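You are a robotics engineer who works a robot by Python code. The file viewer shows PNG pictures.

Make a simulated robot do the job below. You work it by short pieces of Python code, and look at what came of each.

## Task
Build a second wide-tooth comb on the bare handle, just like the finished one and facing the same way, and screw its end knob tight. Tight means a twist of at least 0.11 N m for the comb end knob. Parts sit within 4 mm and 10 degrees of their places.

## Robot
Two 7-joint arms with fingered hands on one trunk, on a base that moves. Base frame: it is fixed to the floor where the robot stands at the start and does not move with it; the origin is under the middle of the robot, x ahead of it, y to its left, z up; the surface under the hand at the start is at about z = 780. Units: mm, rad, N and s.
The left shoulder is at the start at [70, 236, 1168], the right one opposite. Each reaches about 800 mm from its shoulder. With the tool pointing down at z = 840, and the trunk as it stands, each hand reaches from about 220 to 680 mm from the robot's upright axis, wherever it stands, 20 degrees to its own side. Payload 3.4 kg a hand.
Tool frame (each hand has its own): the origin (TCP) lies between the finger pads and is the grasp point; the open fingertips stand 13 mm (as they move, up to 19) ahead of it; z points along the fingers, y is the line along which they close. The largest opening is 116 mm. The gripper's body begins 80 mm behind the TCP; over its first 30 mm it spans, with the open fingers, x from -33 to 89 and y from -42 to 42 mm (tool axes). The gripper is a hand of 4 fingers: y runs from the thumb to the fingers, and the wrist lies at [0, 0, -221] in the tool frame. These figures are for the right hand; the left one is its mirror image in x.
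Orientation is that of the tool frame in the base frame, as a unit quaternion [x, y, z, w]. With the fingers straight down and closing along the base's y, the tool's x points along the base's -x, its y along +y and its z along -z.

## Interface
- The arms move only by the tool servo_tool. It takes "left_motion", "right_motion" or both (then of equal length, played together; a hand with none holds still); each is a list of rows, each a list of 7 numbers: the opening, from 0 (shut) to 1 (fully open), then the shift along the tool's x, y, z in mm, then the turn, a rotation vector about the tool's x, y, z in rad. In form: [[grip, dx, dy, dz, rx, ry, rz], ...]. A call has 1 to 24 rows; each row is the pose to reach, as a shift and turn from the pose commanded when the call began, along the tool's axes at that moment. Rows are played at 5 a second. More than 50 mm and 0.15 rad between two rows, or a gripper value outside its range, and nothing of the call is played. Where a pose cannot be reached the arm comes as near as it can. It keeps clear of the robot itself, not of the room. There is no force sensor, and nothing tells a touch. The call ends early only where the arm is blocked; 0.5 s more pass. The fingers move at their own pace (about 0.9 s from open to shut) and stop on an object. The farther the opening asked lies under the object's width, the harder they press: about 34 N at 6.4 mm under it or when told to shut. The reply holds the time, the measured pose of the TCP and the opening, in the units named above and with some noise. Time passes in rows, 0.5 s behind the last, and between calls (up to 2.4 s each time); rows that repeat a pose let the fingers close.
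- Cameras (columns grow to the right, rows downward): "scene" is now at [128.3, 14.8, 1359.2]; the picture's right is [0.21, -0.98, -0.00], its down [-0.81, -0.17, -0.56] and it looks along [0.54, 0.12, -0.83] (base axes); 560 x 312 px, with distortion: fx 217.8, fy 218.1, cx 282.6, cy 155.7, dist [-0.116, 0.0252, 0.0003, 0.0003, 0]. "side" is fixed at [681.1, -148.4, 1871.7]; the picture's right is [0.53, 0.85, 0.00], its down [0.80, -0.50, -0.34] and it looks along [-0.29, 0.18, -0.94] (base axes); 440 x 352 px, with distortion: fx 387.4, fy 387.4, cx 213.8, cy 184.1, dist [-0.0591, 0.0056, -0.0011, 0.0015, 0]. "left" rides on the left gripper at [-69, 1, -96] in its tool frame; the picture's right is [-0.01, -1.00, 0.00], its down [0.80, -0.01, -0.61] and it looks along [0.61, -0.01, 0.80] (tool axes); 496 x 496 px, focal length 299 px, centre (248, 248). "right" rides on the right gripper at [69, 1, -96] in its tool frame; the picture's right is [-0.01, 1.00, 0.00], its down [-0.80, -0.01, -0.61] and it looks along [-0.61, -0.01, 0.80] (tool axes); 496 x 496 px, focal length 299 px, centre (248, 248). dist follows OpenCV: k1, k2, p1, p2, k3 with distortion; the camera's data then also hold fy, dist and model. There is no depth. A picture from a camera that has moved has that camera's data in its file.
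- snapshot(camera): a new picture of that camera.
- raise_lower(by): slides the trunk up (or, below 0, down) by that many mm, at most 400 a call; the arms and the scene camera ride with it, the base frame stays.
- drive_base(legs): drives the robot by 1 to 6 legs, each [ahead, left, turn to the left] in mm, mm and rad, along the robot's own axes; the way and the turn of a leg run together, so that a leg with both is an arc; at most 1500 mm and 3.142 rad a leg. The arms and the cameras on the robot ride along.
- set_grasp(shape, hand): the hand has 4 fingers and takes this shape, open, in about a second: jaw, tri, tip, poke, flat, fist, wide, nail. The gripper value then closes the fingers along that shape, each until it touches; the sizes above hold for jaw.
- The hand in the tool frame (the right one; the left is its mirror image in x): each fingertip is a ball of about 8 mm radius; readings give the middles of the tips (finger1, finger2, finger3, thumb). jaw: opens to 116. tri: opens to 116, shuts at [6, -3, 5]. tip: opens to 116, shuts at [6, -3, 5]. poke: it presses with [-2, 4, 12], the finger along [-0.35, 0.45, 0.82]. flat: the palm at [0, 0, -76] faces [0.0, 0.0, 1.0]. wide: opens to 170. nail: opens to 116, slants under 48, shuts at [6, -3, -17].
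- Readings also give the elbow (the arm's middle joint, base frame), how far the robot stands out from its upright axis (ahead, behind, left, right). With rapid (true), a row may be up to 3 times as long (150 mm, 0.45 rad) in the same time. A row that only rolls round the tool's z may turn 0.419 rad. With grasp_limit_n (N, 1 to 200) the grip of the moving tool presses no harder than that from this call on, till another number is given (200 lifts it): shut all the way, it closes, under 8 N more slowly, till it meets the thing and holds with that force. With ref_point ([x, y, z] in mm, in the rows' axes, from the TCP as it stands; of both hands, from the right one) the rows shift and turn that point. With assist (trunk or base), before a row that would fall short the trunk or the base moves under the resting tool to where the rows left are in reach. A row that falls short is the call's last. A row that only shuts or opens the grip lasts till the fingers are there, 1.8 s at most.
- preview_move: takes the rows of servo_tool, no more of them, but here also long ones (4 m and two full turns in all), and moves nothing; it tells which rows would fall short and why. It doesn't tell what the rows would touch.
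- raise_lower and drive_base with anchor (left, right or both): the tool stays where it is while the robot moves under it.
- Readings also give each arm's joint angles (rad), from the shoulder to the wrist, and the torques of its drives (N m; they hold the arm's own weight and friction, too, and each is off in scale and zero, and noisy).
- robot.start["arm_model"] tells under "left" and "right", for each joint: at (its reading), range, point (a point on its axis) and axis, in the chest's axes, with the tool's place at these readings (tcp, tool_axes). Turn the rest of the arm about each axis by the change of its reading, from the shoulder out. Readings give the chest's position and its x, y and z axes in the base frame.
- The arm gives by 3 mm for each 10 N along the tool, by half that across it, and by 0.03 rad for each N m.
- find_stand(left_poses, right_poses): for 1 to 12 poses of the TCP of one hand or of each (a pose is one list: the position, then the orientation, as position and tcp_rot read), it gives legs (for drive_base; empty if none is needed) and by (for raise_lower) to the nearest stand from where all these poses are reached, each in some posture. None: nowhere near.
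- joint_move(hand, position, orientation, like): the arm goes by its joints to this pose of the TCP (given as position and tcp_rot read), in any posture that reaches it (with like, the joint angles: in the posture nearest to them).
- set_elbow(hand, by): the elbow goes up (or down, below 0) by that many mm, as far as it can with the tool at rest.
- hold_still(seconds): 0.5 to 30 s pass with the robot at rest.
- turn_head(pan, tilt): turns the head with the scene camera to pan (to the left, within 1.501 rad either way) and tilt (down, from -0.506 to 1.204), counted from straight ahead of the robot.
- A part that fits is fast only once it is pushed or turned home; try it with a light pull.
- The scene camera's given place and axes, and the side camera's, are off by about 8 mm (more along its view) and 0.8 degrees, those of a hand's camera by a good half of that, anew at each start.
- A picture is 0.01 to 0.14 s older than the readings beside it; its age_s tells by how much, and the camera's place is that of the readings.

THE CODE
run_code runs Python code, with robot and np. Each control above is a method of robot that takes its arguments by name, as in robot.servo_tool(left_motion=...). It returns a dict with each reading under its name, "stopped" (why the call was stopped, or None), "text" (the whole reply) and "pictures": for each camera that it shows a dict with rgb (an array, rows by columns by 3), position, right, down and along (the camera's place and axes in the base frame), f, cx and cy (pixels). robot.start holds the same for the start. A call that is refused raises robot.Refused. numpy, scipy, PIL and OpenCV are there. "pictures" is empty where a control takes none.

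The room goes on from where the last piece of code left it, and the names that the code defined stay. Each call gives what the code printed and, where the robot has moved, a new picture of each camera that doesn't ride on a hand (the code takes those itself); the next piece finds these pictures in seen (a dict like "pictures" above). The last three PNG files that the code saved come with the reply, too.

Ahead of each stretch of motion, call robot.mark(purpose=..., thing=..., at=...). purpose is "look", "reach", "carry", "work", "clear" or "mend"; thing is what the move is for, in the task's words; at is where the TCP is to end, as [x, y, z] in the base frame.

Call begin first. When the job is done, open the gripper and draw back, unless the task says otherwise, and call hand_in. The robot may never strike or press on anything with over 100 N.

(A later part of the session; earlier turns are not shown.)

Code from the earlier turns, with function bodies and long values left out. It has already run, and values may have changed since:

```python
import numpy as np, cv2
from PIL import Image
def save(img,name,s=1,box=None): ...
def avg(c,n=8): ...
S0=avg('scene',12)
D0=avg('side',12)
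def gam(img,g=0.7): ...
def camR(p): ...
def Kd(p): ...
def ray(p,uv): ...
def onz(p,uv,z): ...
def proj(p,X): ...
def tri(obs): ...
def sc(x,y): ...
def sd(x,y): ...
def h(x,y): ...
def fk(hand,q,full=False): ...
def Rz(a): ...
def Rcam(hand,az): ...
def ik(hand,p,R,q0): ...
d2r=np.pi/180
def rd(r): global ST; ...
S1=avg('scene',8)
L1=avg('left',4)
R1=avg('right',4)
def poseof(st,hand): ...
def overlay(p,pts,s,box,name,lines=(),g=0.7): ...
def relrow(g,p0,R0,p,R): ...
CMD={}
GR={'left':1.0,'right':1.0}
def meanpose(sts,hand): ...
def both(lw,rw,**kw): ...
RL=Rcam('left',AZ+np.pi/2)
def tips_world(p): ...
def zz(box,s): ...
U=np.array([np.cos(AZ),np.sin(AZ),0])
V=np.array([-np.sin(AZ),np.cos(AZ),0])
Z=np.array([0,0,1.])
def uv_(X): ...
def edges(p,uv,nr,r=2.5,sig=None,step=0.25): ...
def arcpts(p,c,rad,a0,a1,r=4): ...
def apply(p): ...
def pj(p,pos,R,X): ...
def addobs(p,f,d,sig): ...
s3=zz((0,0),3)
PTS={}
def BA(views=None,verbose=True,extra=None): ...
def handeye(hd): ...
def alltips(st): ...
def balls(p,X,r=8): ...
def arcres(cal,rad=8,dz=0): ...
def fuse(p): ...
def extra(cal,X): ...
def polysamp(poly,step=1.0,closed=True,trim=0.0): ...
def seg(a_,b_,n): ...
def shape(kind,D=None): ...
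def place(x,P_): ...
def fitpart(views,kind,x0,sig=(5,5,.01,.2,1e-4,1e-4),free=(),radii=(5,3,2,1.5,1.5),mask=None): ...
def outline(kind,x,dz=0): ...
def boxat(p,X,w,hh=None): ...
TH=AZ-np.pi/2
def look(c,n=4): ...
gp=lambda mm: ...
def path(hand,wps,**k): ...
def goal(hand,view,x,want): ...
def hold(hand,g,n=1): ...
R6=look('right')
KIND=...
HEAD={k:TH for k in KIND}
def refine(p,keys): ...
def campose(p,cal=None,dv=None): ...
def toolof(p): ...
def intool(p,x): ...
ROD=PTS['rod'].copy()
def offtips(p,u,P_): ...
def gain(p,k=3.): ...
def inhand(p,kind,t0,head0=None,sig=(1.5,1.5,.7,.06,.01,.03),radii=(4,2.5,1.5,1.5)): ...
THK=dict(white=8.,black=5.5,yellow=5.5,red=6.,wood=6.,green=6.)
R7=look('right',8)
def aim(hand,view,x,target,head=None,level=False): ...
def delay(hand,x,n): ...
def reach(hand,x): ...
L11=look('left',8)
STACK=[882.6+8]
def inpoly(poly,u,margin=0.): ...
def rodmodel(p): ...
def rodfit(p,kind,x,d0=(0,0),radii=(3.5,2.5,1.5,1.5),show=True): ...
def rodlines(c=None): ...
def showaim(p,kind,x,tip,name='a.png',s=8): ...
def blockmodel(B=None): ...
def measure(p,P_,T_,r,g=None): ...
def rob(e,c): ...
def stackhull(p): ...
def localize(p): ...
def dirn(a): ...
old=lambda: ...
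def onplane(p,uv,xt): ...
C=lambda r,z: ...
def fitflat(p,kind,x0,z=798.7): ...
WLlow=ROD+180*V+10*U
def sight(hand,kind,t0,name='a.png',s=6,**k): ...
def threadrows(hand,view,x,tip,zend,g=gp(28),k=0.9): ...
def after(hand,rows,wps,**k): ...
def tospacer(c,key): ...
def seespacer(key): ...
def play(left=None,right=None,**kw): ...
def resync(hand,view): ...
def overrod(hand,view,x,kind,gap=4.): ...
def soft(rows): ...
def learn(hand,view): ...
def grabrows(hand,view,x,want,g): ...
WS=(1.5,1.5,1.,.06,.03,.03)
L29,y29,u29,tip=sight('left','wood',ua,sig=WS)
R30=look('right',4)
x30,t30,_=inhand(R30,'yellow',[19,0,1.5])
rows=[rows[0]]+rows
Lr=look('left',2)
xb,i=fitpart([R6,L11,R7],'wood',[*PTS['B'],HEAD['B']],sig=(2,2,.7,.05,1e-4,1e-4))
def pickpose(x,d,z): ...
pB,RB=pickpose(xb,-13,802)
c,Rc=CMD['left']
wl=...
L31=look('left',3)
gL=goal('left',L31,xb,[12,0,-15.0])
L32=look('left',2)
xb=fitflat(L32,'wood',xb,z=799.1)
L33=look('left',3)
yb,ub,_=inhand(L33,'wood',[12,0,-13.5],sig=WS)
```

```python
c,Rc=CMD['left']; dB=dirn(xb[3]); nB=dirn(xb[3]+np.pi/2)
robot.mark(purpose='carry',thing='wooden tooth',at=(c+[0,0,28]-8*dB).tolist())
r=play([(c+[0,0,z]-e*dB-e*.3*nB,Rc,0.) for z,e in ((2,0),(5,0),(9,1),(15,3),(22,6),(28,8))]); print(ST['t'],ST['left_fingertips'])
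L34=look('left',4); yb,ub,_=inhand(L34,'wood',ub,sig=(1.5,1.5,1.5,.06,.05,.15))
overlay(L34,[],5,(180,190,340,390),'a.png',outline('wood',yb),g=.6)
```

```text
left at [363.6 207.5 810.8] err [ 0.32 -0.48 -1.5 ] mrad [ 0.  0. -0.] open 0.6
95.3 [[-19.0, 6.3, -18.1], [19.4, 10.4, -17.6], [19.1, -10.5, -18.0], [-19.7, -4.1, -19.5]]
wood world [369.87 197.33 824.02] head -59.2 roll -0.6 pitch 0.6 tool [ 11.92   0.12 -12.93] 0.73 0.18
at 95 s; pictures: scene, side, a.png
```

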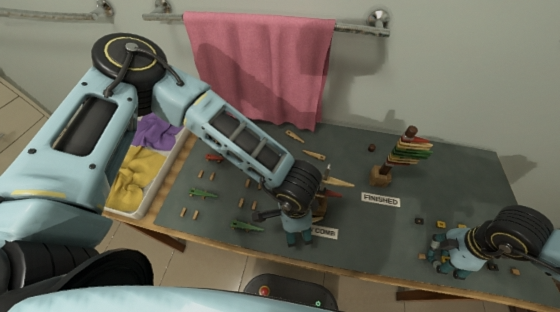

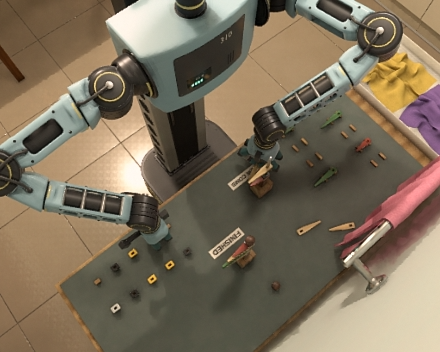

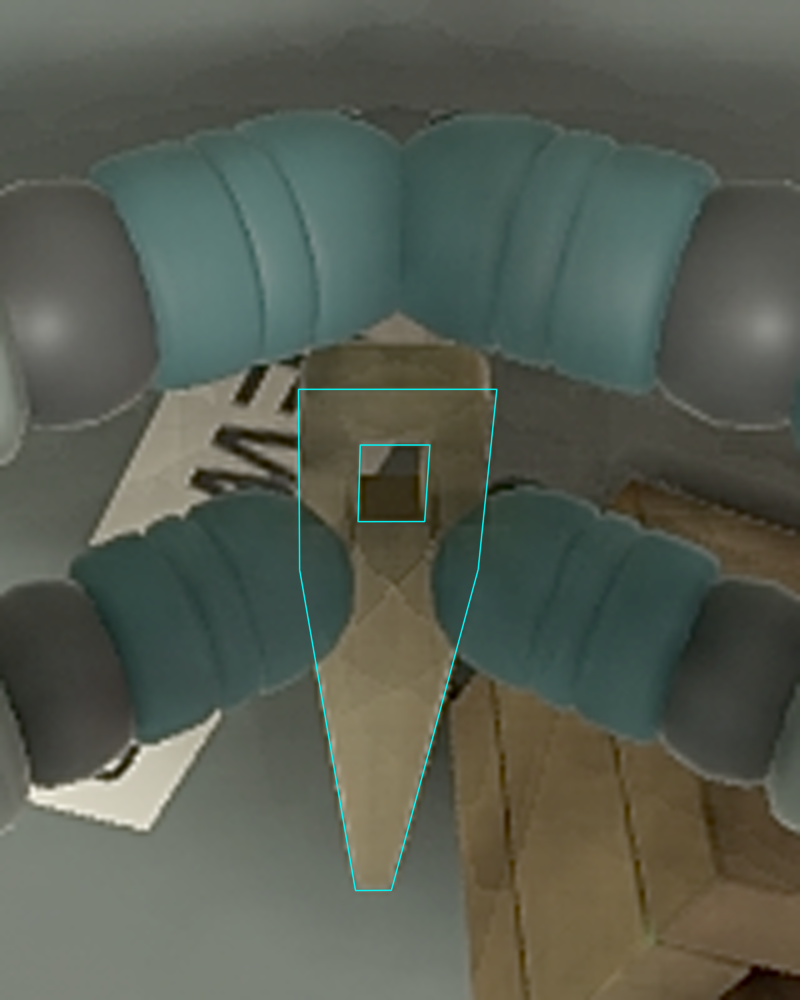

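```python
def fromspacer(key,wp):
    c=CMD['right'][0]; Rt=wp[-1][1]; out=(45*U+15*V if key in('n1','n2') else 15*U+15*V)
    return [(c+[0,0,24],CMD['right'][1],0.),(c+out+[0,0,85],Rt,0.)]+wp
pR,RRc,wp=overrod('right',R30,x30,'yellow',4.5)
wp[0]=(wp[0][0]-50*V+10*U+[0,0,-4],RRc,0.)
c,Rc=CMD['left']
wl=path('left',[(c-35*dB+[0,0,18],Rc,0.),(WLlow,RL,0.)],rnd=12,n=9)
wr=soft(path('right',fromspacer('n2',wp),rnd=6,vmax=40)); print(reach('right',wr)); print(np.array([[(w[0]-ROD)@U,(w[0]-ROD)@V,w[0][2]] for w in wr]).round().tolist())
robot.mark(purpose='carry',thing='yellow spacer',at=pR.tolist())
r=play(wl,wr); print(ST['t'],ST['left_fingertips'])
L35=look('left',4); yb,ub,_=inhand(L35,'wood',ub,sig=WS)
R35,x35,t35,tip=sight('right','yellow',t30); learn('right',R35)
```

```text
[263 260 267 270 268 271 279 291 308 328 344 358 375 383 384 385]
[[-80.0, -319.0, 821.0], [-68.0, -315.0, 847.0], [-46.0, -307.0, 876.0], [-32.0, -290.0, 902.0], [-25.0, -261.0, 924.0], [-18.0, -231.0, 946.0], [-11.0, -202.0, 968.0], [-5.0, -173.0, 990.0], [2.0, -144.0, 1012.0], [9.0, -114.0, 1033.0], [10.0, -81.0, 1044.0], [7.0, -44.0, 1045.0], [3.0, -7.0, 1046.0], [2.0, 13.0, 1038.0], [2.0, 17.0, 1031.0], [2.0, 19.0, 1027.0]]
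left at [420.8 345.1 833.9] err [ 0.52 -0.87 -1.1 ] mrad [-3.  3. -1.] open 0.5
right at [ 433.6  186.2 1027.5] err [0.8  1.2  0.17] mrad [-5. -1.  7.] open 8.2
99.7 [[-19.0, 6.3, -18.1], [19.4, 10.4, -17.6], [19.1, -10.5, -18.0], [-19.7, -4.1, -19.5]]
wood world [422.19 333.27 846.29] head -83.1 roll -0.4 pitch 0.5 tool [ 12.04   0.07 -12.23] 0.67 0.17
dv [-0.8   0.25  0.07] [ 0.18  0.53 -0.14] n 55
yellow world [ 433.84  166.13 1027.47] head -83.3 roll -0.1 pitch 2.7 tool [20.14  1.11  0.55] 0.6 0.34
rod tip off [-0.32  0.26] n 73 15 | hole - rod (u,v): 0.92 -0.37 gap 5.1
OFF right [-0.16  1.27  0.59]
at 100 s; pictures: scene, side, a.png
```

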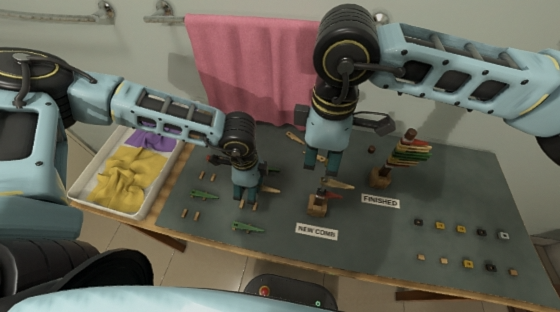

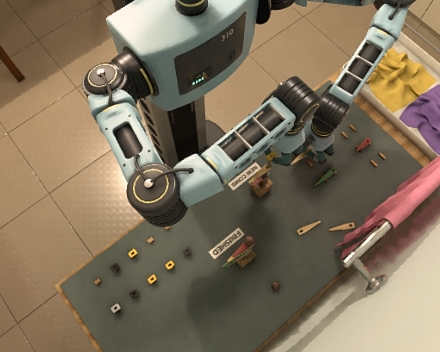

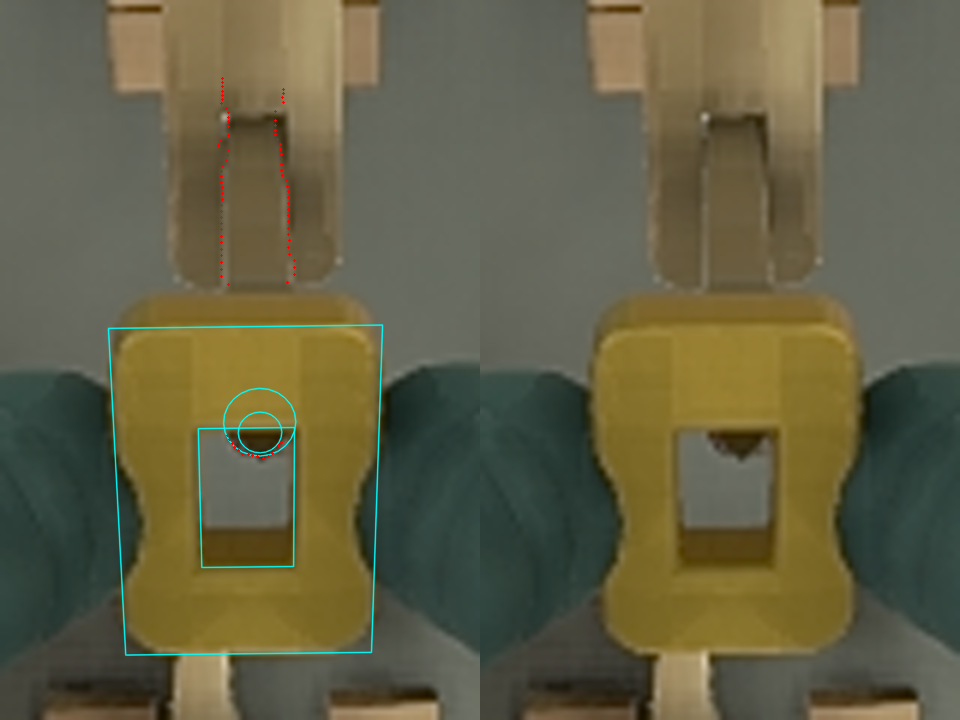

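```python
def threadrows(hand,view,x,tip,zend,g=gp(28),k=0.8):
    pt,Rt=aim(hand,view,x,np.r_[tip[:2],x[2]]); c=CMD[hand][0]; pt=c+k*(pt-c)
    D=toolof(view)[0][2]-zend; gap=x[2]-6-ROD[2]
    zs=[z for z in np.r_[gap*.25,gap*.7,gap+np.array([1.5,5.5,11,18,27,38,49,58,65])] if z<D-5]+[D-2.5,D]
    rows=[(pt-[0,0,z],Rt,0.) for z in zs]
    return rows+[rows[-1]]+[(rows[-1][0],Rt,g)]*3
rows=threadrows('right',R35,x35,tip,949.5)
robot.mark(purpose='carry',thing='yellow spacer',at=rows[-1][0].tolist())
r=play(right=rows); STACK.append(STACK[-1]+5.5)
Rr=look('right',2); Sr=look('scene',4)
def stackpic(p,s=10): 
    L=[np.array([ROD*[1,1,0]+z*Z-8*U+11*V,ROD*[1,1,0]+z*Z-8*U+16*V]) for z in STACK]
    return overlay(p,[],s,boxat(p,ROD-60*Z-20*V,60,70),None,L,g=.65)
Image.fromarray(np.hstack([overlay(Rr,[],2,(150,30,350,380),None,g=.7),stackpic(Sr)])).save('a.png')
```

```text
right at [432.1 186.6 949.1] err [0.24 1.41 0.19] mrad [-4.  3.  4.] open 27.5
at 104 s; pictures: scene, side, a.png
```

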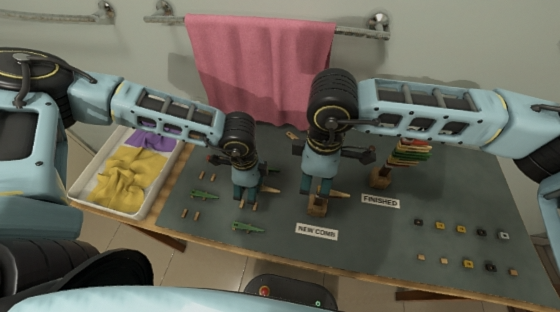

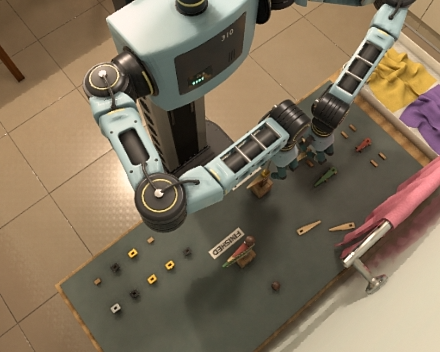

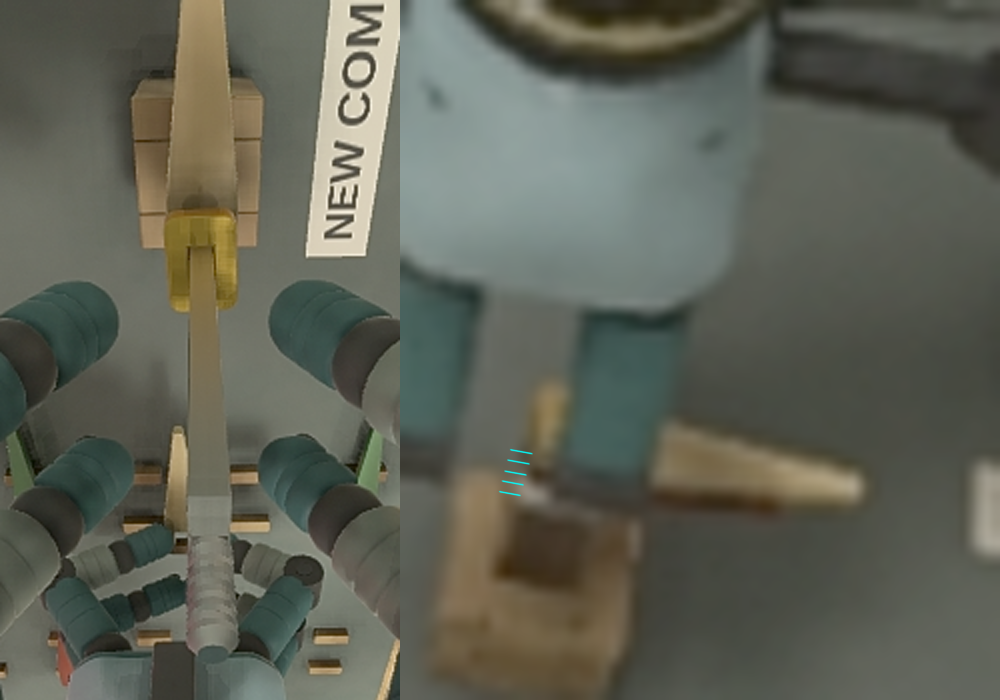

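```python
def rel(rows): return np.array([[(w[0]-ROD)@U,(w[0]-ROD)@V,w[0][2]] for w in rows]).round().astype(int).tolist()
L35=look('left',4); yb,ub,_=inhand(L35,'wood',ub,sig=WS)
pL,RLc,wp=overrod('left',L35,yb,'wood',4.5); c=CMD['left'][0]
wl=delay('left',soft(path('left',[(c+[0,0,60]-10*V,RLc,0.)]+wp,rnd=6,vmax=38)),4)
wr=path('right',tospacer(CMD['right'][0],'n3'),rnd=12); print(reach('right',wr))
print([round((a_[0]-b_[0])@V) for a_,b_ in zip(wl,wr)])
robot.mark(purpose='carry',thing='wooden tooth',at=pL.tolist())
r=play(wl,wr); print(ST['t'],ST['left_fingertips'])
L36,y36,u36,tip=sight('left','wood',ub,name=None,sig=WS); learn('left',L36)
R36,xs=seespacer('n3'); Sr=look('scene',4)
box=(190,70,330,330)
Image.fromarray(np.hstack([overlay(L36,[],4,box,None,outline('wood',y36)+rodlines(tip),g=.65),overlay(L36,[],4,box,None,g=.65)])).save('a.png'); Image.fromarray(stackpic(Sr,8)).save('b.png')
```

```text
wood world [422.13 333.   845.8 ] head -83.1 roll -0.4 pitch 0.4 tool [ 12.41   0.07 -11.83] 0.7 0.14
[376 378 383 369 352 340 331 316 295 277 265 258 256 261 272 283 289]
[161, 161, 164, 196, 232, 266, 295, 316, 333, 350, 365, 362, 358, 371, 388, 391]
left at [ 431.2  178.7 1016.3] err [-0.9   1.24 -0.58] mrad [-1. -4. -1.] open 0.3
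right at [ 402.8 -221.6  828.3] err [ 0.63  0.52 -0.7 ] mrad [-0.  3.  4.] open 27.5
108.6 [[-19.0, 6.3, -18.1], [19.4, 10.9, -18.8], [19.1, -10.5, -18.0], [-19.7, -4.1, -19.5]]
dv [ 0.32 -0.2  -0.06] [-0.11 -0.2  -0.01] n 46
wood world [ 433.1   165.95 1028.01] head -82.8 roll -0.2 pitch 1.4 tool [ 12.33  -0.35 -11.77] 0.67 0.17
rod tip off [-0.02 -0.1 ] n 64 0 | hole - rod (u,v): -0.14 -0.09 gap 5.1
OFF left [-0.92  0.65 -0.67]
n3 [ 405.74 -241.54  805.01] {'D': {}, 'inl': 0.8, 'med': 0.22} [19.65 -0.11 23.27]
at 109 s; pictures: scene, side, a.png, b.png
```

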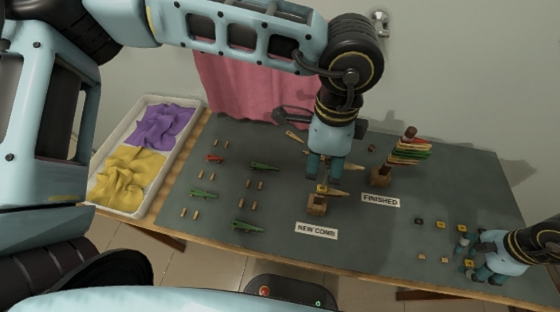

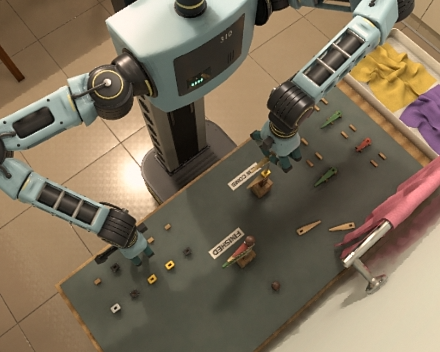

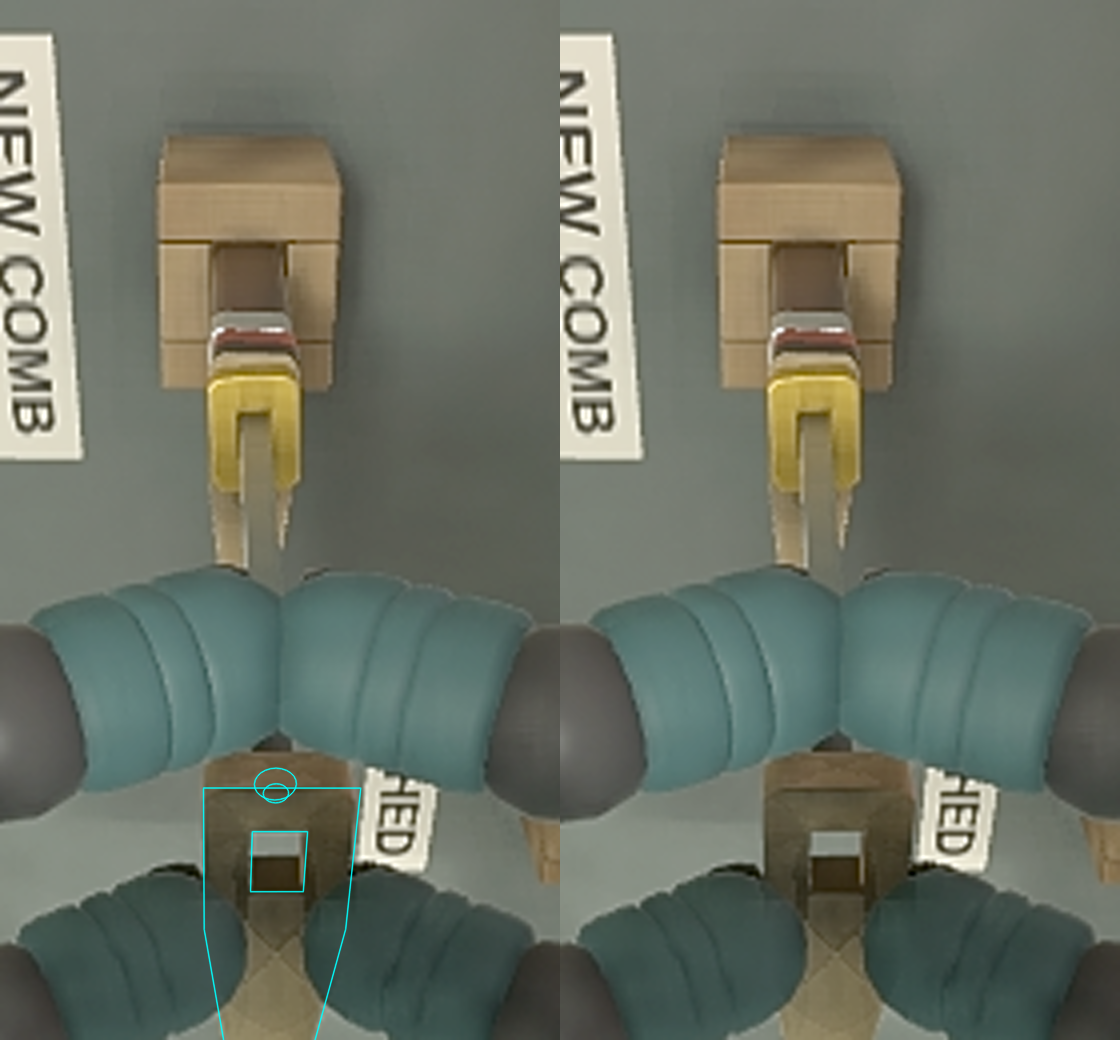

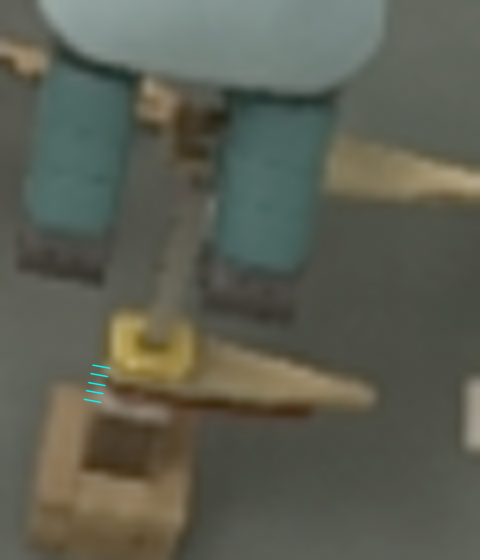

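```python
rows=threadrows('left',L36,y36,tip,951)
wr=grabrows('right',R36,xs,[19,0,1.8],gp(28))
robot.mark(purpose='carry',thing='wooden tooth',at=rows[-1][0].tolist())
r=play(rows,wr,grasp_limit_n=10); print(ST['left_fingertips'],ST['right_fingertips']); STACK.append(STACK[-1]+6)
Lr=look('left',2); R37=look('right',4); x37,t37,_=inhand(R37,'yellow',[19,0,1.2])
Image.fromarray(np.hstack([overlay(Lr,[],2,(150,60,370,420),None,g=.7),overlay(R37,[],4,(180,100,320,280),None,outline('yellow',x37),g=.7)])).save('a.png')
```

```text
left at [432.6 178.9 950.7] err [ 0.41  1.35 -0.97] mrad [ 2. -1. -2.] open 27.2
right at [ 402.8 -221.5  807.7] err [0.44 1.24 0.17] mrad [-0.  3.  4.] open 7.9
[[-18.9, 22.5, -17.1], [19.4, 21.5, -17.0], [18.6, -22.1, -16.6], [-18.3, -21.5, -17.6]] [[19.2, 15.9, 4.3], [-18.9, 5.1, 3.7], [-18.2, -6.3, 3.4], [20.0, -11.0, 4.1]]
yellow world [ 405.02 -241.31  807.7 ] head -83.0 roll 0.0 pitch 0.3 tool [19.91  0.2   1.18] 0.47 0.11
at 112 s; pictures: scene, side, a.png
```

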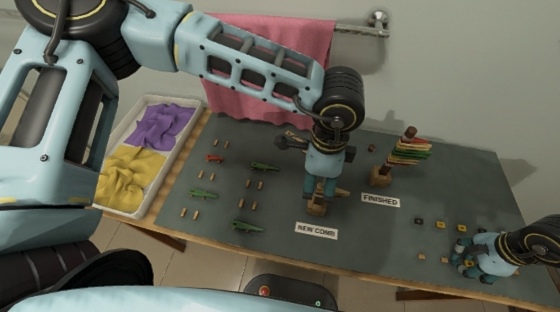

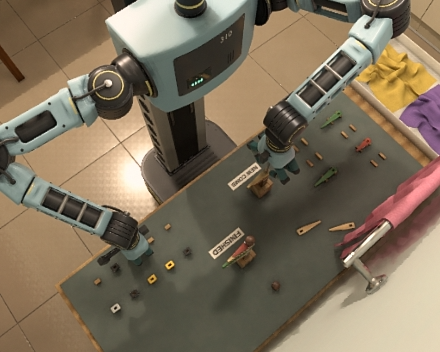

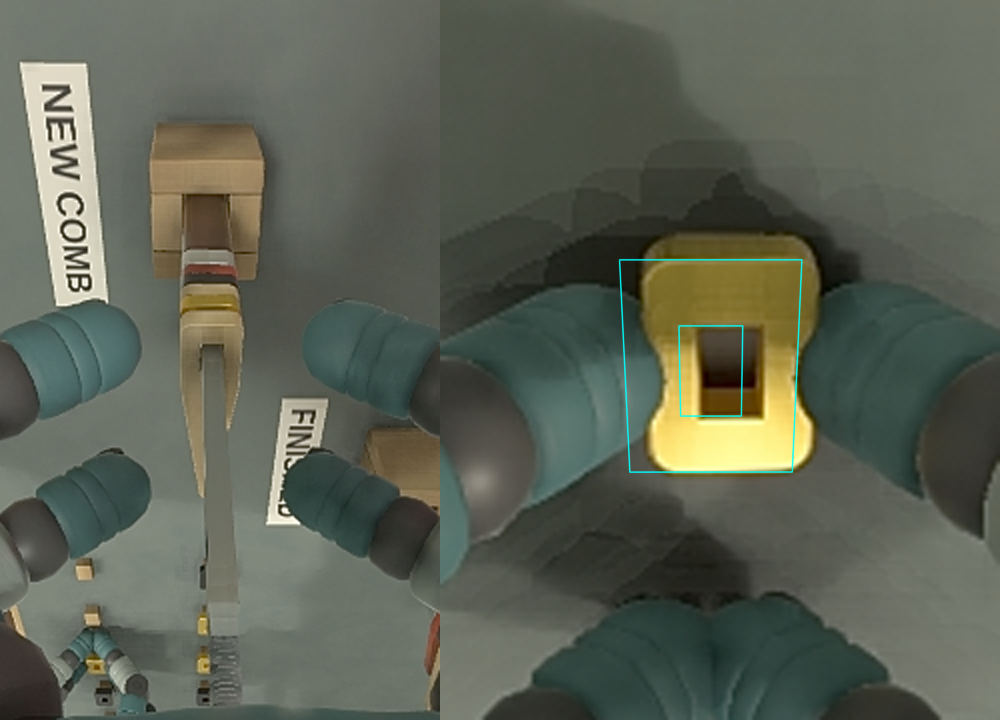

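```python
def inhand(p,kind,t0,head0=None,sig=(1.5,1.5,.7,.06,.01,.03),radii=(3,2,1.5,1.5)):
    pm,Rm=toolof(p); best=None; g=gain(p)
    if head0 is None: head0=np.arctan2(Rm[1,0],Rm[0,0])
    for dy in (0,-1.5,1.5,-3,3):
        x,i=fitpart([g],kind,[*(pm+Rm@(np.array(t0,float)+[0,dy,0])),head0],sig=sig,mask=offtips,radii=radii)
        if best is None or i['inl']>best[1]['inl']+.02: best=(x,i)
    x,i=best; t,Rt=intool(p,x); print(kind,'world',x[:3],'head %.1f roll %.1f pitch %.1f'%tuple(x[3:]/d2r),'tool',t,i['inl'],i['med'])
    return x,t,Rt
x37,t37,_=inhand(R37,'yellow',[19.5,1,1.2])
def totooth(c,key,g=gp(28)):
    tgt=PTS[key]-28.5*V; tgt[2]=829; top=np.r_[c[:2],1042]
    mid=np.r_[(ROD+125*V+(0.3*((tgt-ROD)@U) if key!='G1' else -10)*U)[:2],1030]
    via=tgt+[0,0,55]+(32*U if key=='G1' else 0*U)-6*V
    return [(top,RL,g),(mid,RL,g),(via,RL,g),(tgt,RL,g)]
def seetooth(key):
    p=look('left',4); x,i=fitpart([gain(p,2)],KIND[key],[*PTS[key],TH],sig=(3,3,.7,.02,1e-4,1e-4),mask=offtips); print(key,x[:3],'head %.1f'%(x[3]/d2r),i,intool(p,x)[0]); return p,x
def leftoff_righton(lkey,rkey,view,x,kind,lw=None,dl=0):
    pR,RRc,wp=overrod('right',view,x,kind,4.5); wp[0]=(wp[0][0]-50*V+10*U+[0,0,-4],RRc,0.)
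    wl=lw or path('left',totooth(CMD['left'][0],lkey),rnd=12)
    wr=delay('right',soft(path('right',fromspacer(rkey,wp),rnd=6,vmax=40)),dl)
    n=max(len(wl),len(wr)); pad=lambda w:w+[w[-1]]*(n-len(w))
    gapv=min((a_[0]-b_[0])@V for a_,b_ in zip(pad(wl),pad(wr))); print('rows',len(wl),len(wr),'least gap',round(gapv),'reach',reach('left',wl).min(),reach('right',wr).min()); assert gapv>145
    robot.mark(purpose='carry',thing=kind+' spacer',at=pR.tolist())
    return play(wl,wr)
robot.mark(purpose='clear',thing='wooden tooth',at=CMD['left'][0].tolist())
rd(robot.set_grasp(shape='tip',hand='left')); GR['left']=1.
r=leftoff_righton('G2','n3',R37,x37,'yellow')
L38,xt=seetooth('G2')
R38,x38,t38,tip=sight('right','yellow',t37,s=5); learn('right',R38)
overlay(L38,[],2,(150,110,370,330),'b.png',outline('green',xt),g=.7)
```

```text
yellow world [ 403.09 -241.63  807.84] head -81.9 roll -0.0 pitch 0.2 tool [19.97  2.16  1.04] 0.56 0.23
rows 13 17 least gap 153 reach 355 256
left at [507.2 347.8 827.4] err [ 0.63 -0.67 -1.6 ] mrad [ 0.  0. -1.] open 26.6
right at [ 434.3  185.7 1028.3] err [1.09 0.73 0.9 ] mrad [-1. -1.  6.] open 7.9
G2 [502.94 377.28 806.09] head -82.7 {'D': {}, 'inl': 0.83, 'med': 0.28} [-30.05  -0.47  21.28]
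dv [-0.32  0.25  0.13] [ 0.19  0.21 -0.15] n 54
yellow world [ 433.94  165.96 1027.53] head -83.3 roll 0.0 pitch -0.2 tool [19.97  1.77  1.02] 0.61 0.15
rod tip off [-0.3  -0.56] n 78 11 | hole - rod (u,v): 0.98 0.27 gap 5.1
OFF right [0.14 1.02 1.15]
at 118 s; pictures: scene, side, a.png, b.png
```

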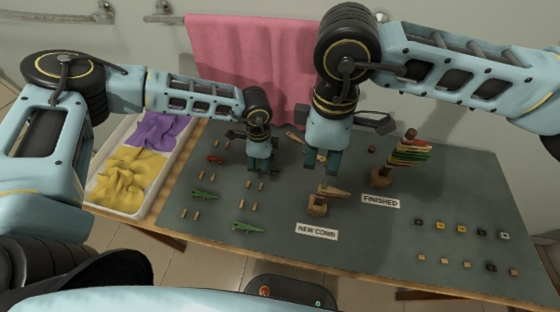

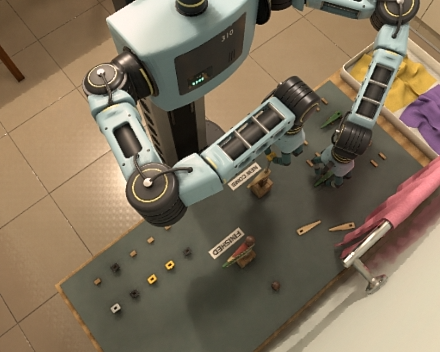

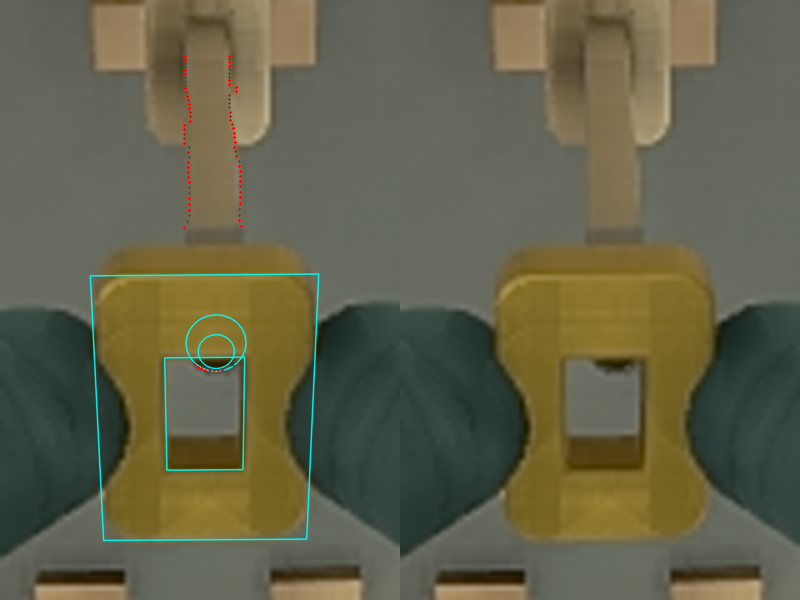

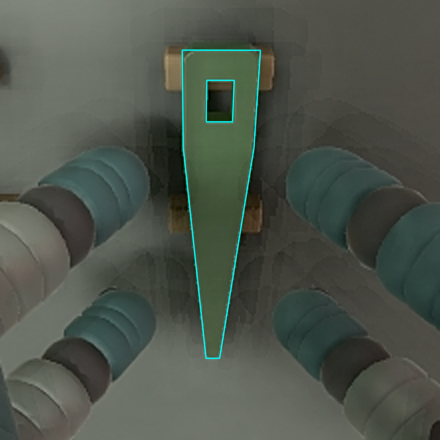

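```python
def rightin_leftgrab(kind,view,x,tip,lview,lx,lkind,zend=949.5):
    rows=threadrows('right',view,x,tip,zend)
    wl=grabrows('left',lview,lx,[-28.5,0,1.6],gp(28)) if lview is not None else None
    robot.mark(purpose='carry',thing=kind+' spacer',at=rows[-1][0].tolist())
    play(wl,rows,grasp_limit_n=10); STACK.append(STACK[-1]+THK[kind]); print(ST['left_fingertips'])
    ims=[overlay(look('right',2),[],2,(170,50,330,330),None,g=.7)]
    out=None
    if lview is not None:
        p=look('left',4); y,u,_=inhand(p,lkind,[-28.5,0,1.6]); out=(p,y,u); ims.append(overlay(p,[],2,(180,90,340,370),None,outline(lkind,y),g=.7))
    Image.fromarray(np.hstack(ims)).save('a.png'); return out
Lh,yh,uh=rightin_leftgrab('yellow',R38,x38,tip,L38,xt,'green')
```

```text
left at [506.2 350.5 809. ] err [-0.63  0.43 -0.32] mrad [ 0.  0. -3.] open 7.4
right at [429.4 186.8 949.2] err [-2.9   2.15  0.85] mrad [0. 0. 2.] open 29.2
[[-19.2, 14.6, 4.5], [19.3, 10.8, 4.2], [18.5, -8.9, 5.0], [-19.1, -13.3, 4.8]]
green world [502.71 377.98 806.89] head -83.9 roll -0.1 pitch 0.2 tool [-28.22   0.21   1.74] 0.63 0.22
at 122 s; pictures: scene, side, a.png
```

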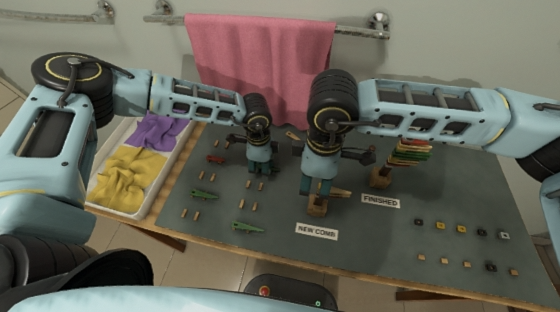

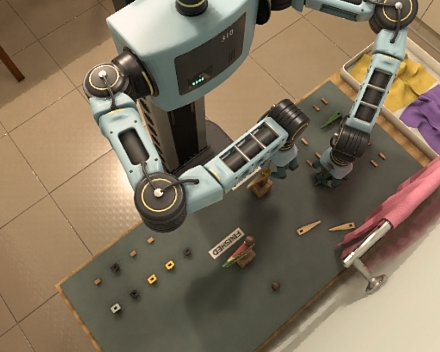

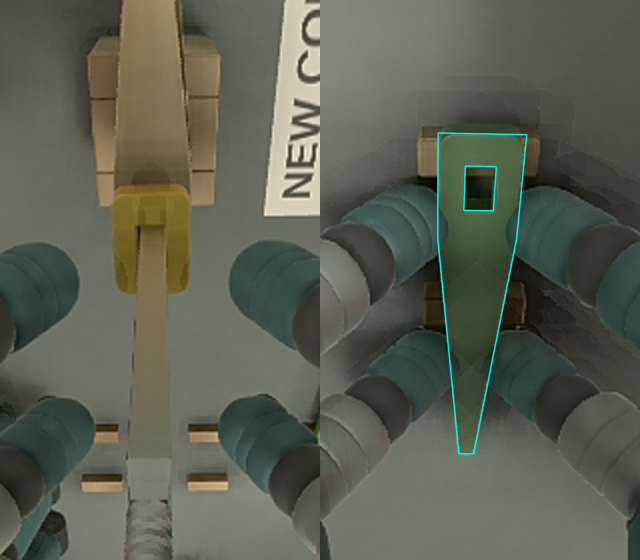

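```python
def rightoff_lefton(rkey,lkey,view,y,kind,dl=3,rw=None):
    pL,RLc,wp=overrod('left',view,y,kind,4.5); c,Rc=CMD['left']
    first=[(c+[0,0,24],Rc,0.),(c+[0,0,85]+(45*U if lkey=='G1' else 0*U)-12*V,RLc,0.)]
    wl=delay('left',soft(path('left',first+wp,rnd=6,vmax=40)),dl)
    wr=rw or path('right',tospacer(CMD['right'][0],rkey),rnd=12)
    n=max(len(wl),len(wr)); pad=lambda w:w+[w[-1]]*(n-len(w))
    gapv=min((a_[0]-b_[0])@V for a_,b_ in zip(pad(wl),pad(wr))); print('rows',len(wl),len(wr),'least gap',round(gapv),'reach',reach('left',wl).min(),reach('right',wr).min()); assert gapv>145
    robot.mark(purpose='carry',thing=kind+' tooth',at=pL.tolist())
    return play(wl,wr)
r=rightoff_lefton('n4','G2',Lh,yh,'green')
Rs,xs=seespacer('n4')
Lv,yv,uv,tip=sight('left','green',uh,name=None); learn('left',Lv)
Image.fromarray(np.hstack([showaim(Lv,'green',yv,tip,None,5),overlay(Lv,[],5,(215,60,295,180),None,g=.7)])).save('a.png')
```

```text
rows 16 18 least gap 155 reach 360 270
left at [ 437.6  139.  1028.9] err [-0.87  1.38 -0.95] mrad [-1. -2. -5.] open 8.0
right at [ 409.5 -281.1  830.2] err [-0.24  0.45  1.2 ] mrad [ 0.  0. -3.] open 29.3
n4 [ 412.53 -300.97  804.25] {'D': {}, 'inl': 0.66, 'med': 0.31} [19.71  0.05 26.26]
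dv [ 0.57 -0.64 -0.15] [-0.41 -0.39 -0.28] n 66
green world [ 434.    165.21 1026.3 ] head -82.7 roll -0.1 pitch -0.5 tool [-27.98   0.21   2.42] 0.68 0.2
rod tip off [ 0.17 -0.03] n 70 11 | hole - rod (u,v): 0.47 -1.00 gap 3.4
OFF left [-0.29 -0.06 -1.06]
at 127 s; pictures: scene, side, a.png
```

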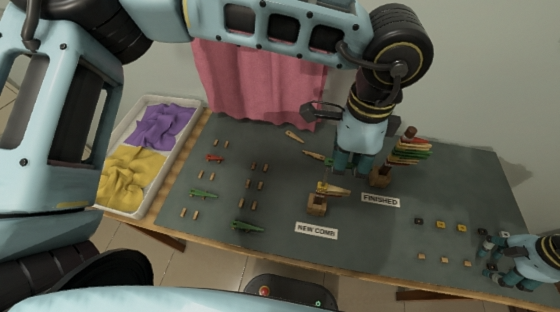

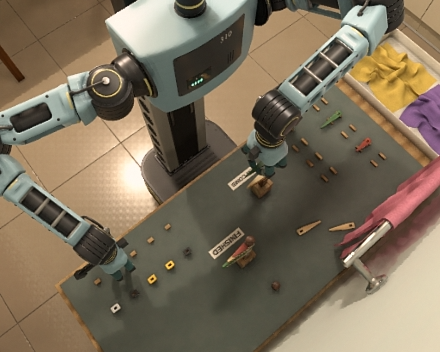

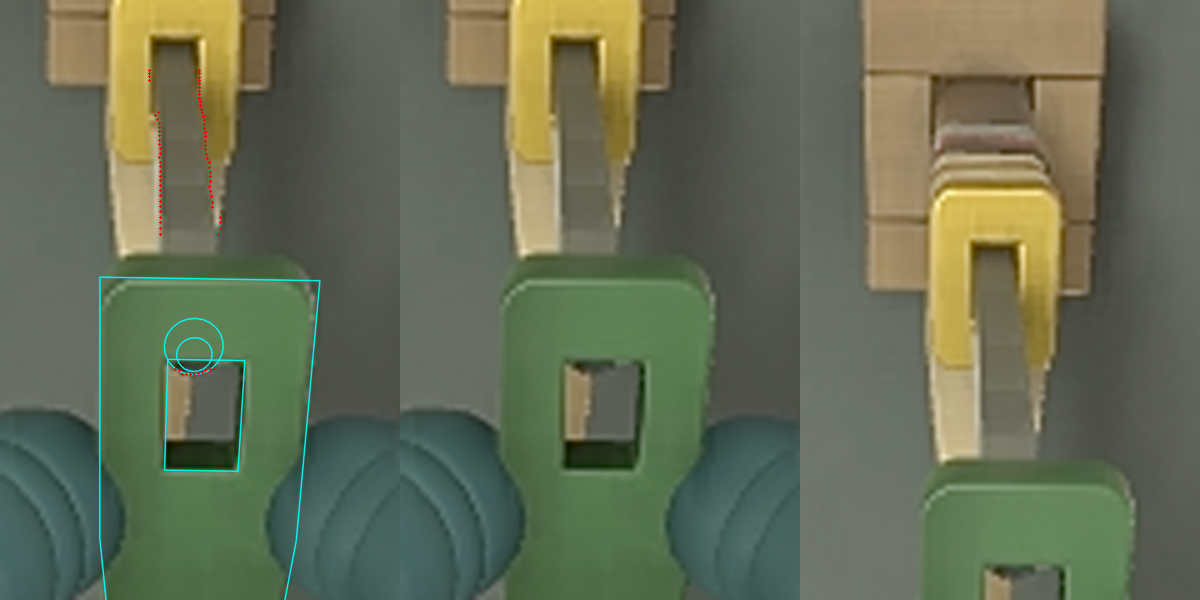

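```python
z16=zz((400,10),16); zr=zz((260,190),10)
FK=tri([(R1,zr(978,862)),(S1,s3(1238,386)),(D0,sd(352,797)),(S0,sc(900,70))]); print('finished knob top',FK)
vF=FK[0]@V+11
def onv(p,uv,v):
    r=ray(p,uv); return p['position']+r*((v-p['position']@V)/(r@V))[:,None]
zs=onv(L1,[z16(x,400+(x-437)*.04) for x in (437,517,565,617,672,728,790,853,925,990,1065,1140,1220,1300,1385)],vF)[:,2]; print(zs,np.diff(zs))
def onu(p,uv,u):
    r=ray(p,uv); return p['position']+r*((u-p['position']@U)/(r@U))[:,None]
zs=onu(R1,[zr(*q) for q in ((660,90),(680,130),(690,158),(700,175),(710,200),(720,220),(730,255),(740,280),(760,308),(770,332),(790,363),(800,390),(815,422),(830,448),(845,485),(860,515),(880,558),(890,585),(900,625))],FK[0]@U-8)[:,2]; print(zs,np.diff(zs))
def topfit(p,kind,z0):
    best=None
    for dz in (0,4,8,-4):
        x,i=fitpart([gain(p,2)],kind,[*ROD[:2],z0+dz,TH],sig=(.5,.5,5,.05,.02,.06),mask=lambda p,u,P_:(u[:,1]<150)*1.)
        if best is None or i['inl']>best[1]['inl']: best=(x,i)
    print('top',best[0][:3],best[0][3:]/d2r,best[1]); return best[0]
x=topfit(Lv,'yellow',STACK[-1]); print(STACK)
```

```text
finished knob top (array([ 572.95,   13.14, 1023.59]), [array([ 0.8, -0. ]), array([0.3, 0.2]), array([-0.1,  0.4]), array([-0.3, -0.1])])
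[886.99 896.44 901.88 907.57 913.38 919.09 925.19 931.14 937.68 943.34 949.61 955.63 961.77 967.64 973.62] [9.46 5.43 5.69 5.81 5.71 6.09 5.96 6.53 5.66 6.27 6.01 6.14 5.88 5.98]
[887.95 898.49 905.58 909.79 915.83 920.55 928.57 934.12 940.19 945.24 951.6  956.97 963.16 968.06 974.81 980.13 987.49 991.96 998.39] [10.54  7.09  4.21  6.04  4.72  8.01  5.55  6.07  5.05  6.36  5.37  6.19  4.9   6.75  5.31  7.36  4.48  6.43]
top [433.37 166.63 932.07] [-82.32   0.01   0.52] {'D': {}, 'inl': 0.73, 'med': 0.15}
[890.6, 896.6, 902.1, 908.1, 913.6, 919.6, 925.1]
at 127 s; pictures: none, as the robot has not moved
```

```python
THK.update(white=9.,black=6.,yellow=6.); STACK[:]=[891.6+6*i for i in range(len(STACK))]
def leftin_rightgrab(kind,view,y,tip,rview,rx,rkind,nail=False):
    zend=max(951,STACK[-1]+(-4 if nail else 11.5)); print('zend',zend)
    rows=threadrows('left',view,y,tip,zend)
    wr=grabrows('right',rview,rx,[19,0,1.5 if rkind!='white' else 0.5],gp(28))
    robot.mark(purpose='carry',thing=kind+' tooth',at=rows[-1][0].tolist())
    play(rows,wr,grasp_limit_n=10); STACK.append(STACK[-1]+6); print(ST['right_fingertips'])
    p=look('right',4); x,t,_=inhand(p,rkind,[19.5,0,1.])
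    Image.fromarray(np.hstack([overlay(look('left',2),[],2,(170,50,330,330),None,g=.7),overlay(p,[],2,(170,60,330,340),None,outline(rkind,x),g=.6)])).save('a.png'); return p,x,t
Rh,xh,th=leftin_rightgrab('green',Lv,yv,tip,Rs,xs,'black')
```

```text
zend 951
left at [437.3 138.4 951.6] err [-0.69  0.03 -0.46] mrad [-1. -2. -3.] open 27.3
right at [ 411.4 -279.9  805.3] err [1.62 2.36 1.06] mrad [ 1.  2. -1.] open 10.1
[[18.9, 13.6, 4.3], [-18.8, 5.9, 4.2], [-18.9, -4.4, 2.8], [18.7, -13.5, 3.2]]
black world [ 413.79 -299.45  804.69] head -83.4 roll -0.0 pitch 0.1 tool [19.19 -0.73  0.8 ] 0.57 0.17
at 131 s; pictures: scene, side, a.png
```

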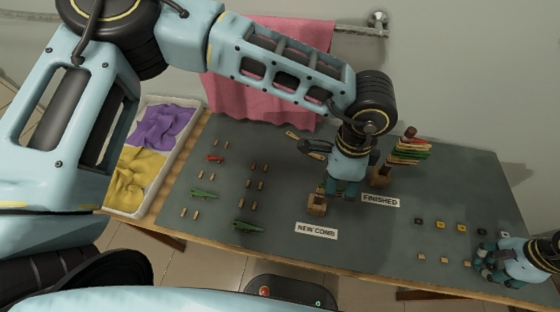

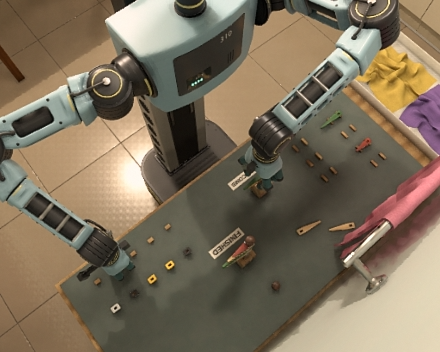

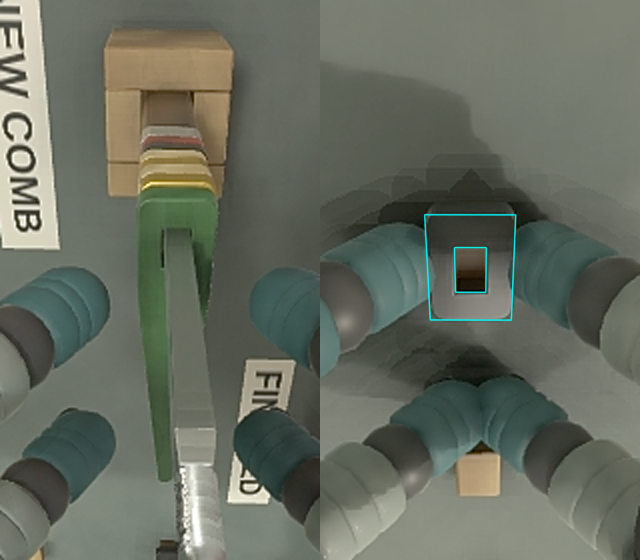

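```python
r=leftoff_righton('G3','n4',Rh,xh,'black')
Ls,xt=seetooth('G3')
Rv,xv,tv,tip=sight('right','black',th,name=None); learn('right',Rv)
Image.fromarray(np.hstack([showaim(Rv,'black',xv,tip,None,4),overlay(Ls,[],2,(180,100,340,340),None,outline('green',xt),g=.7)])).save('a.png')
```

```text
rows 15 18 least gap 303 reach 267 264
left at [364.  482.9 828.1] err [-0.36  1.4  -0.9 ] mrad [-3. -3.  1.] open 26.9
right at [ 429.3  185.2 1028.9] err [-0.42  1.16  1.79] mrad [-3. -0.  1.] open 10.0
G3 [360.9  510.28 806.27] head -82.7 {'D': {}, 'inl': 0.81, 'med': 0.2} [-28.42  -0.78  21.43]
dv [-0.59  0.27 -0.11] [ 0.2   0.4  -0.03] n 52
black world [ 432.07  165.6  1028.7 ] head -82.3 roll -0.0 pitch 1.8 tool [19.64 -0.81  0.43] 0.64 0.17
rod tip off [0.14 0.18] n 78 13 | hole - rod (u,v): -1.36 -0.59 gap 5.8
OFF right [-1.2   0.9   1.99]
at 136 s; pictures: scene, side, a.png
```

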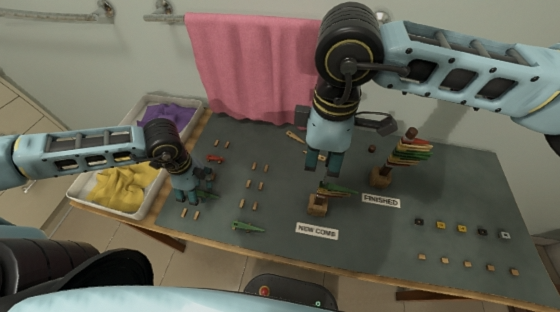

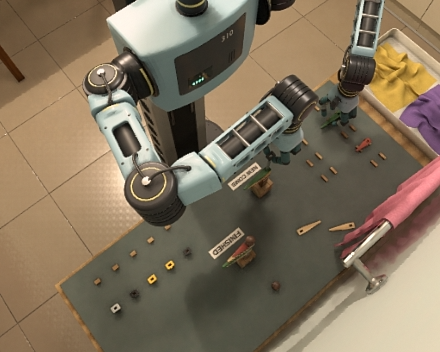

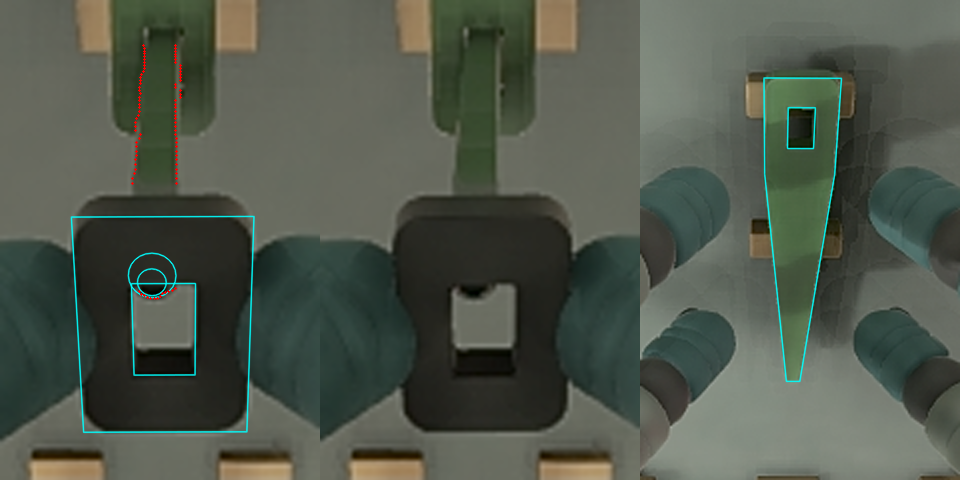

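```python
Lh,yh,uh=rightin_leftgrab('black',Rv,xv,tip,Ls,xt,'green',zend=max(949.5,STACK[-1]+11.5))
```

```text
left at [364.8 481.9 808.6] err [-0.35  0.38 -0.57] mrad [-4. -2.  1.] open 8.0
right at [430.3 186.1 948. ] err [-0.55  1.44  0.49] mrad [-3. -0.  8.] open 29.4
[[-19.0, 15.3, 5.0], [18.7, 10.7, 5.3], [19.5, -9.1, 3.8], [-18.7, -12.2, 5.8]]
green world [358.97 509.72 806.97] head -81.4 roll 0.0 pitch 0.3 tool [-29.09   1.75   1.1 ] 0.68 0.21
at 140 s; pictures: scene, side, a.png
```

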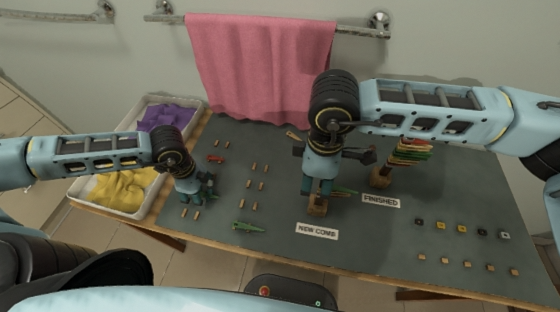

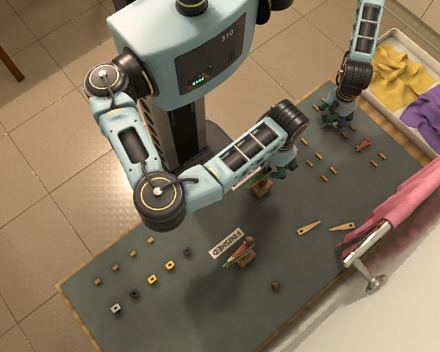

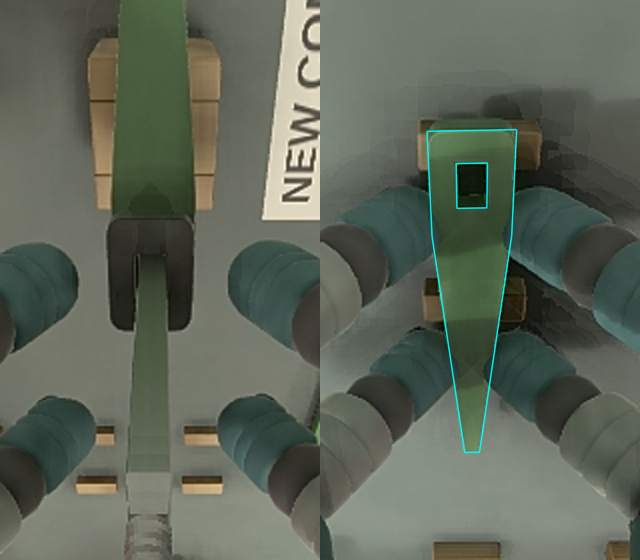

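```python
r=rightoff_lefton('f1','G3',Lh,yh,'green',dl=0)
Rs,xs=seespacer('f1')
Lv,yv,uv,tip=sight('left','green',uh,name=None); learn('left',Lv); x=topfit(Lv,'black',STACK[-1]); print(STACK[-1])
Image.fromarray(np.hstack([showaim(Lv,'green',yv,tip,None,4),overlay(Rs,[],4,(210,110,290,230),None,outline('black',xs),g=.6)])).save('a.png')
```

```text
rows 15 14 least gap 232 reach 268 304
left at [ 437.3  136.2 1030.3] err [-1.04 -1.29  0.57] mrad [-3.  3.  0.] open 8.4
right at [477.3 -90.3 829.4] err [1.06 1.18 0.4 ] mrad [ 2. -1.  4.] open 29.5
f1 [ 479.59 -110.81  805.46] {'D': {}, 'inl': 0.67, 'med': 0.46} [21.01  0.84 24.02]
dv [ 0.47  0.94 -0.47] [ 0.6  -0.33 -0.26] n 65
green world [ 433.25  165.76 1028.32] head -82.6 roll -0.0 pitch -0.3 tool [-29.39   1.57   1.42] 0.64 0.14
rod tip off [ 0.08 -0.44] n 78 14 | hole - rod (u,v): -0.10 0.04 gap 5.4
OFF left [-0.44 -0.78  0.05]
top [433.61 165.77 944.31] [-82.54   0.07   5.91] {'D': {}, 'inl': 0.83, 'med': 0.19}
939.6
at 144 s; pictures: scene, side, a.png
```

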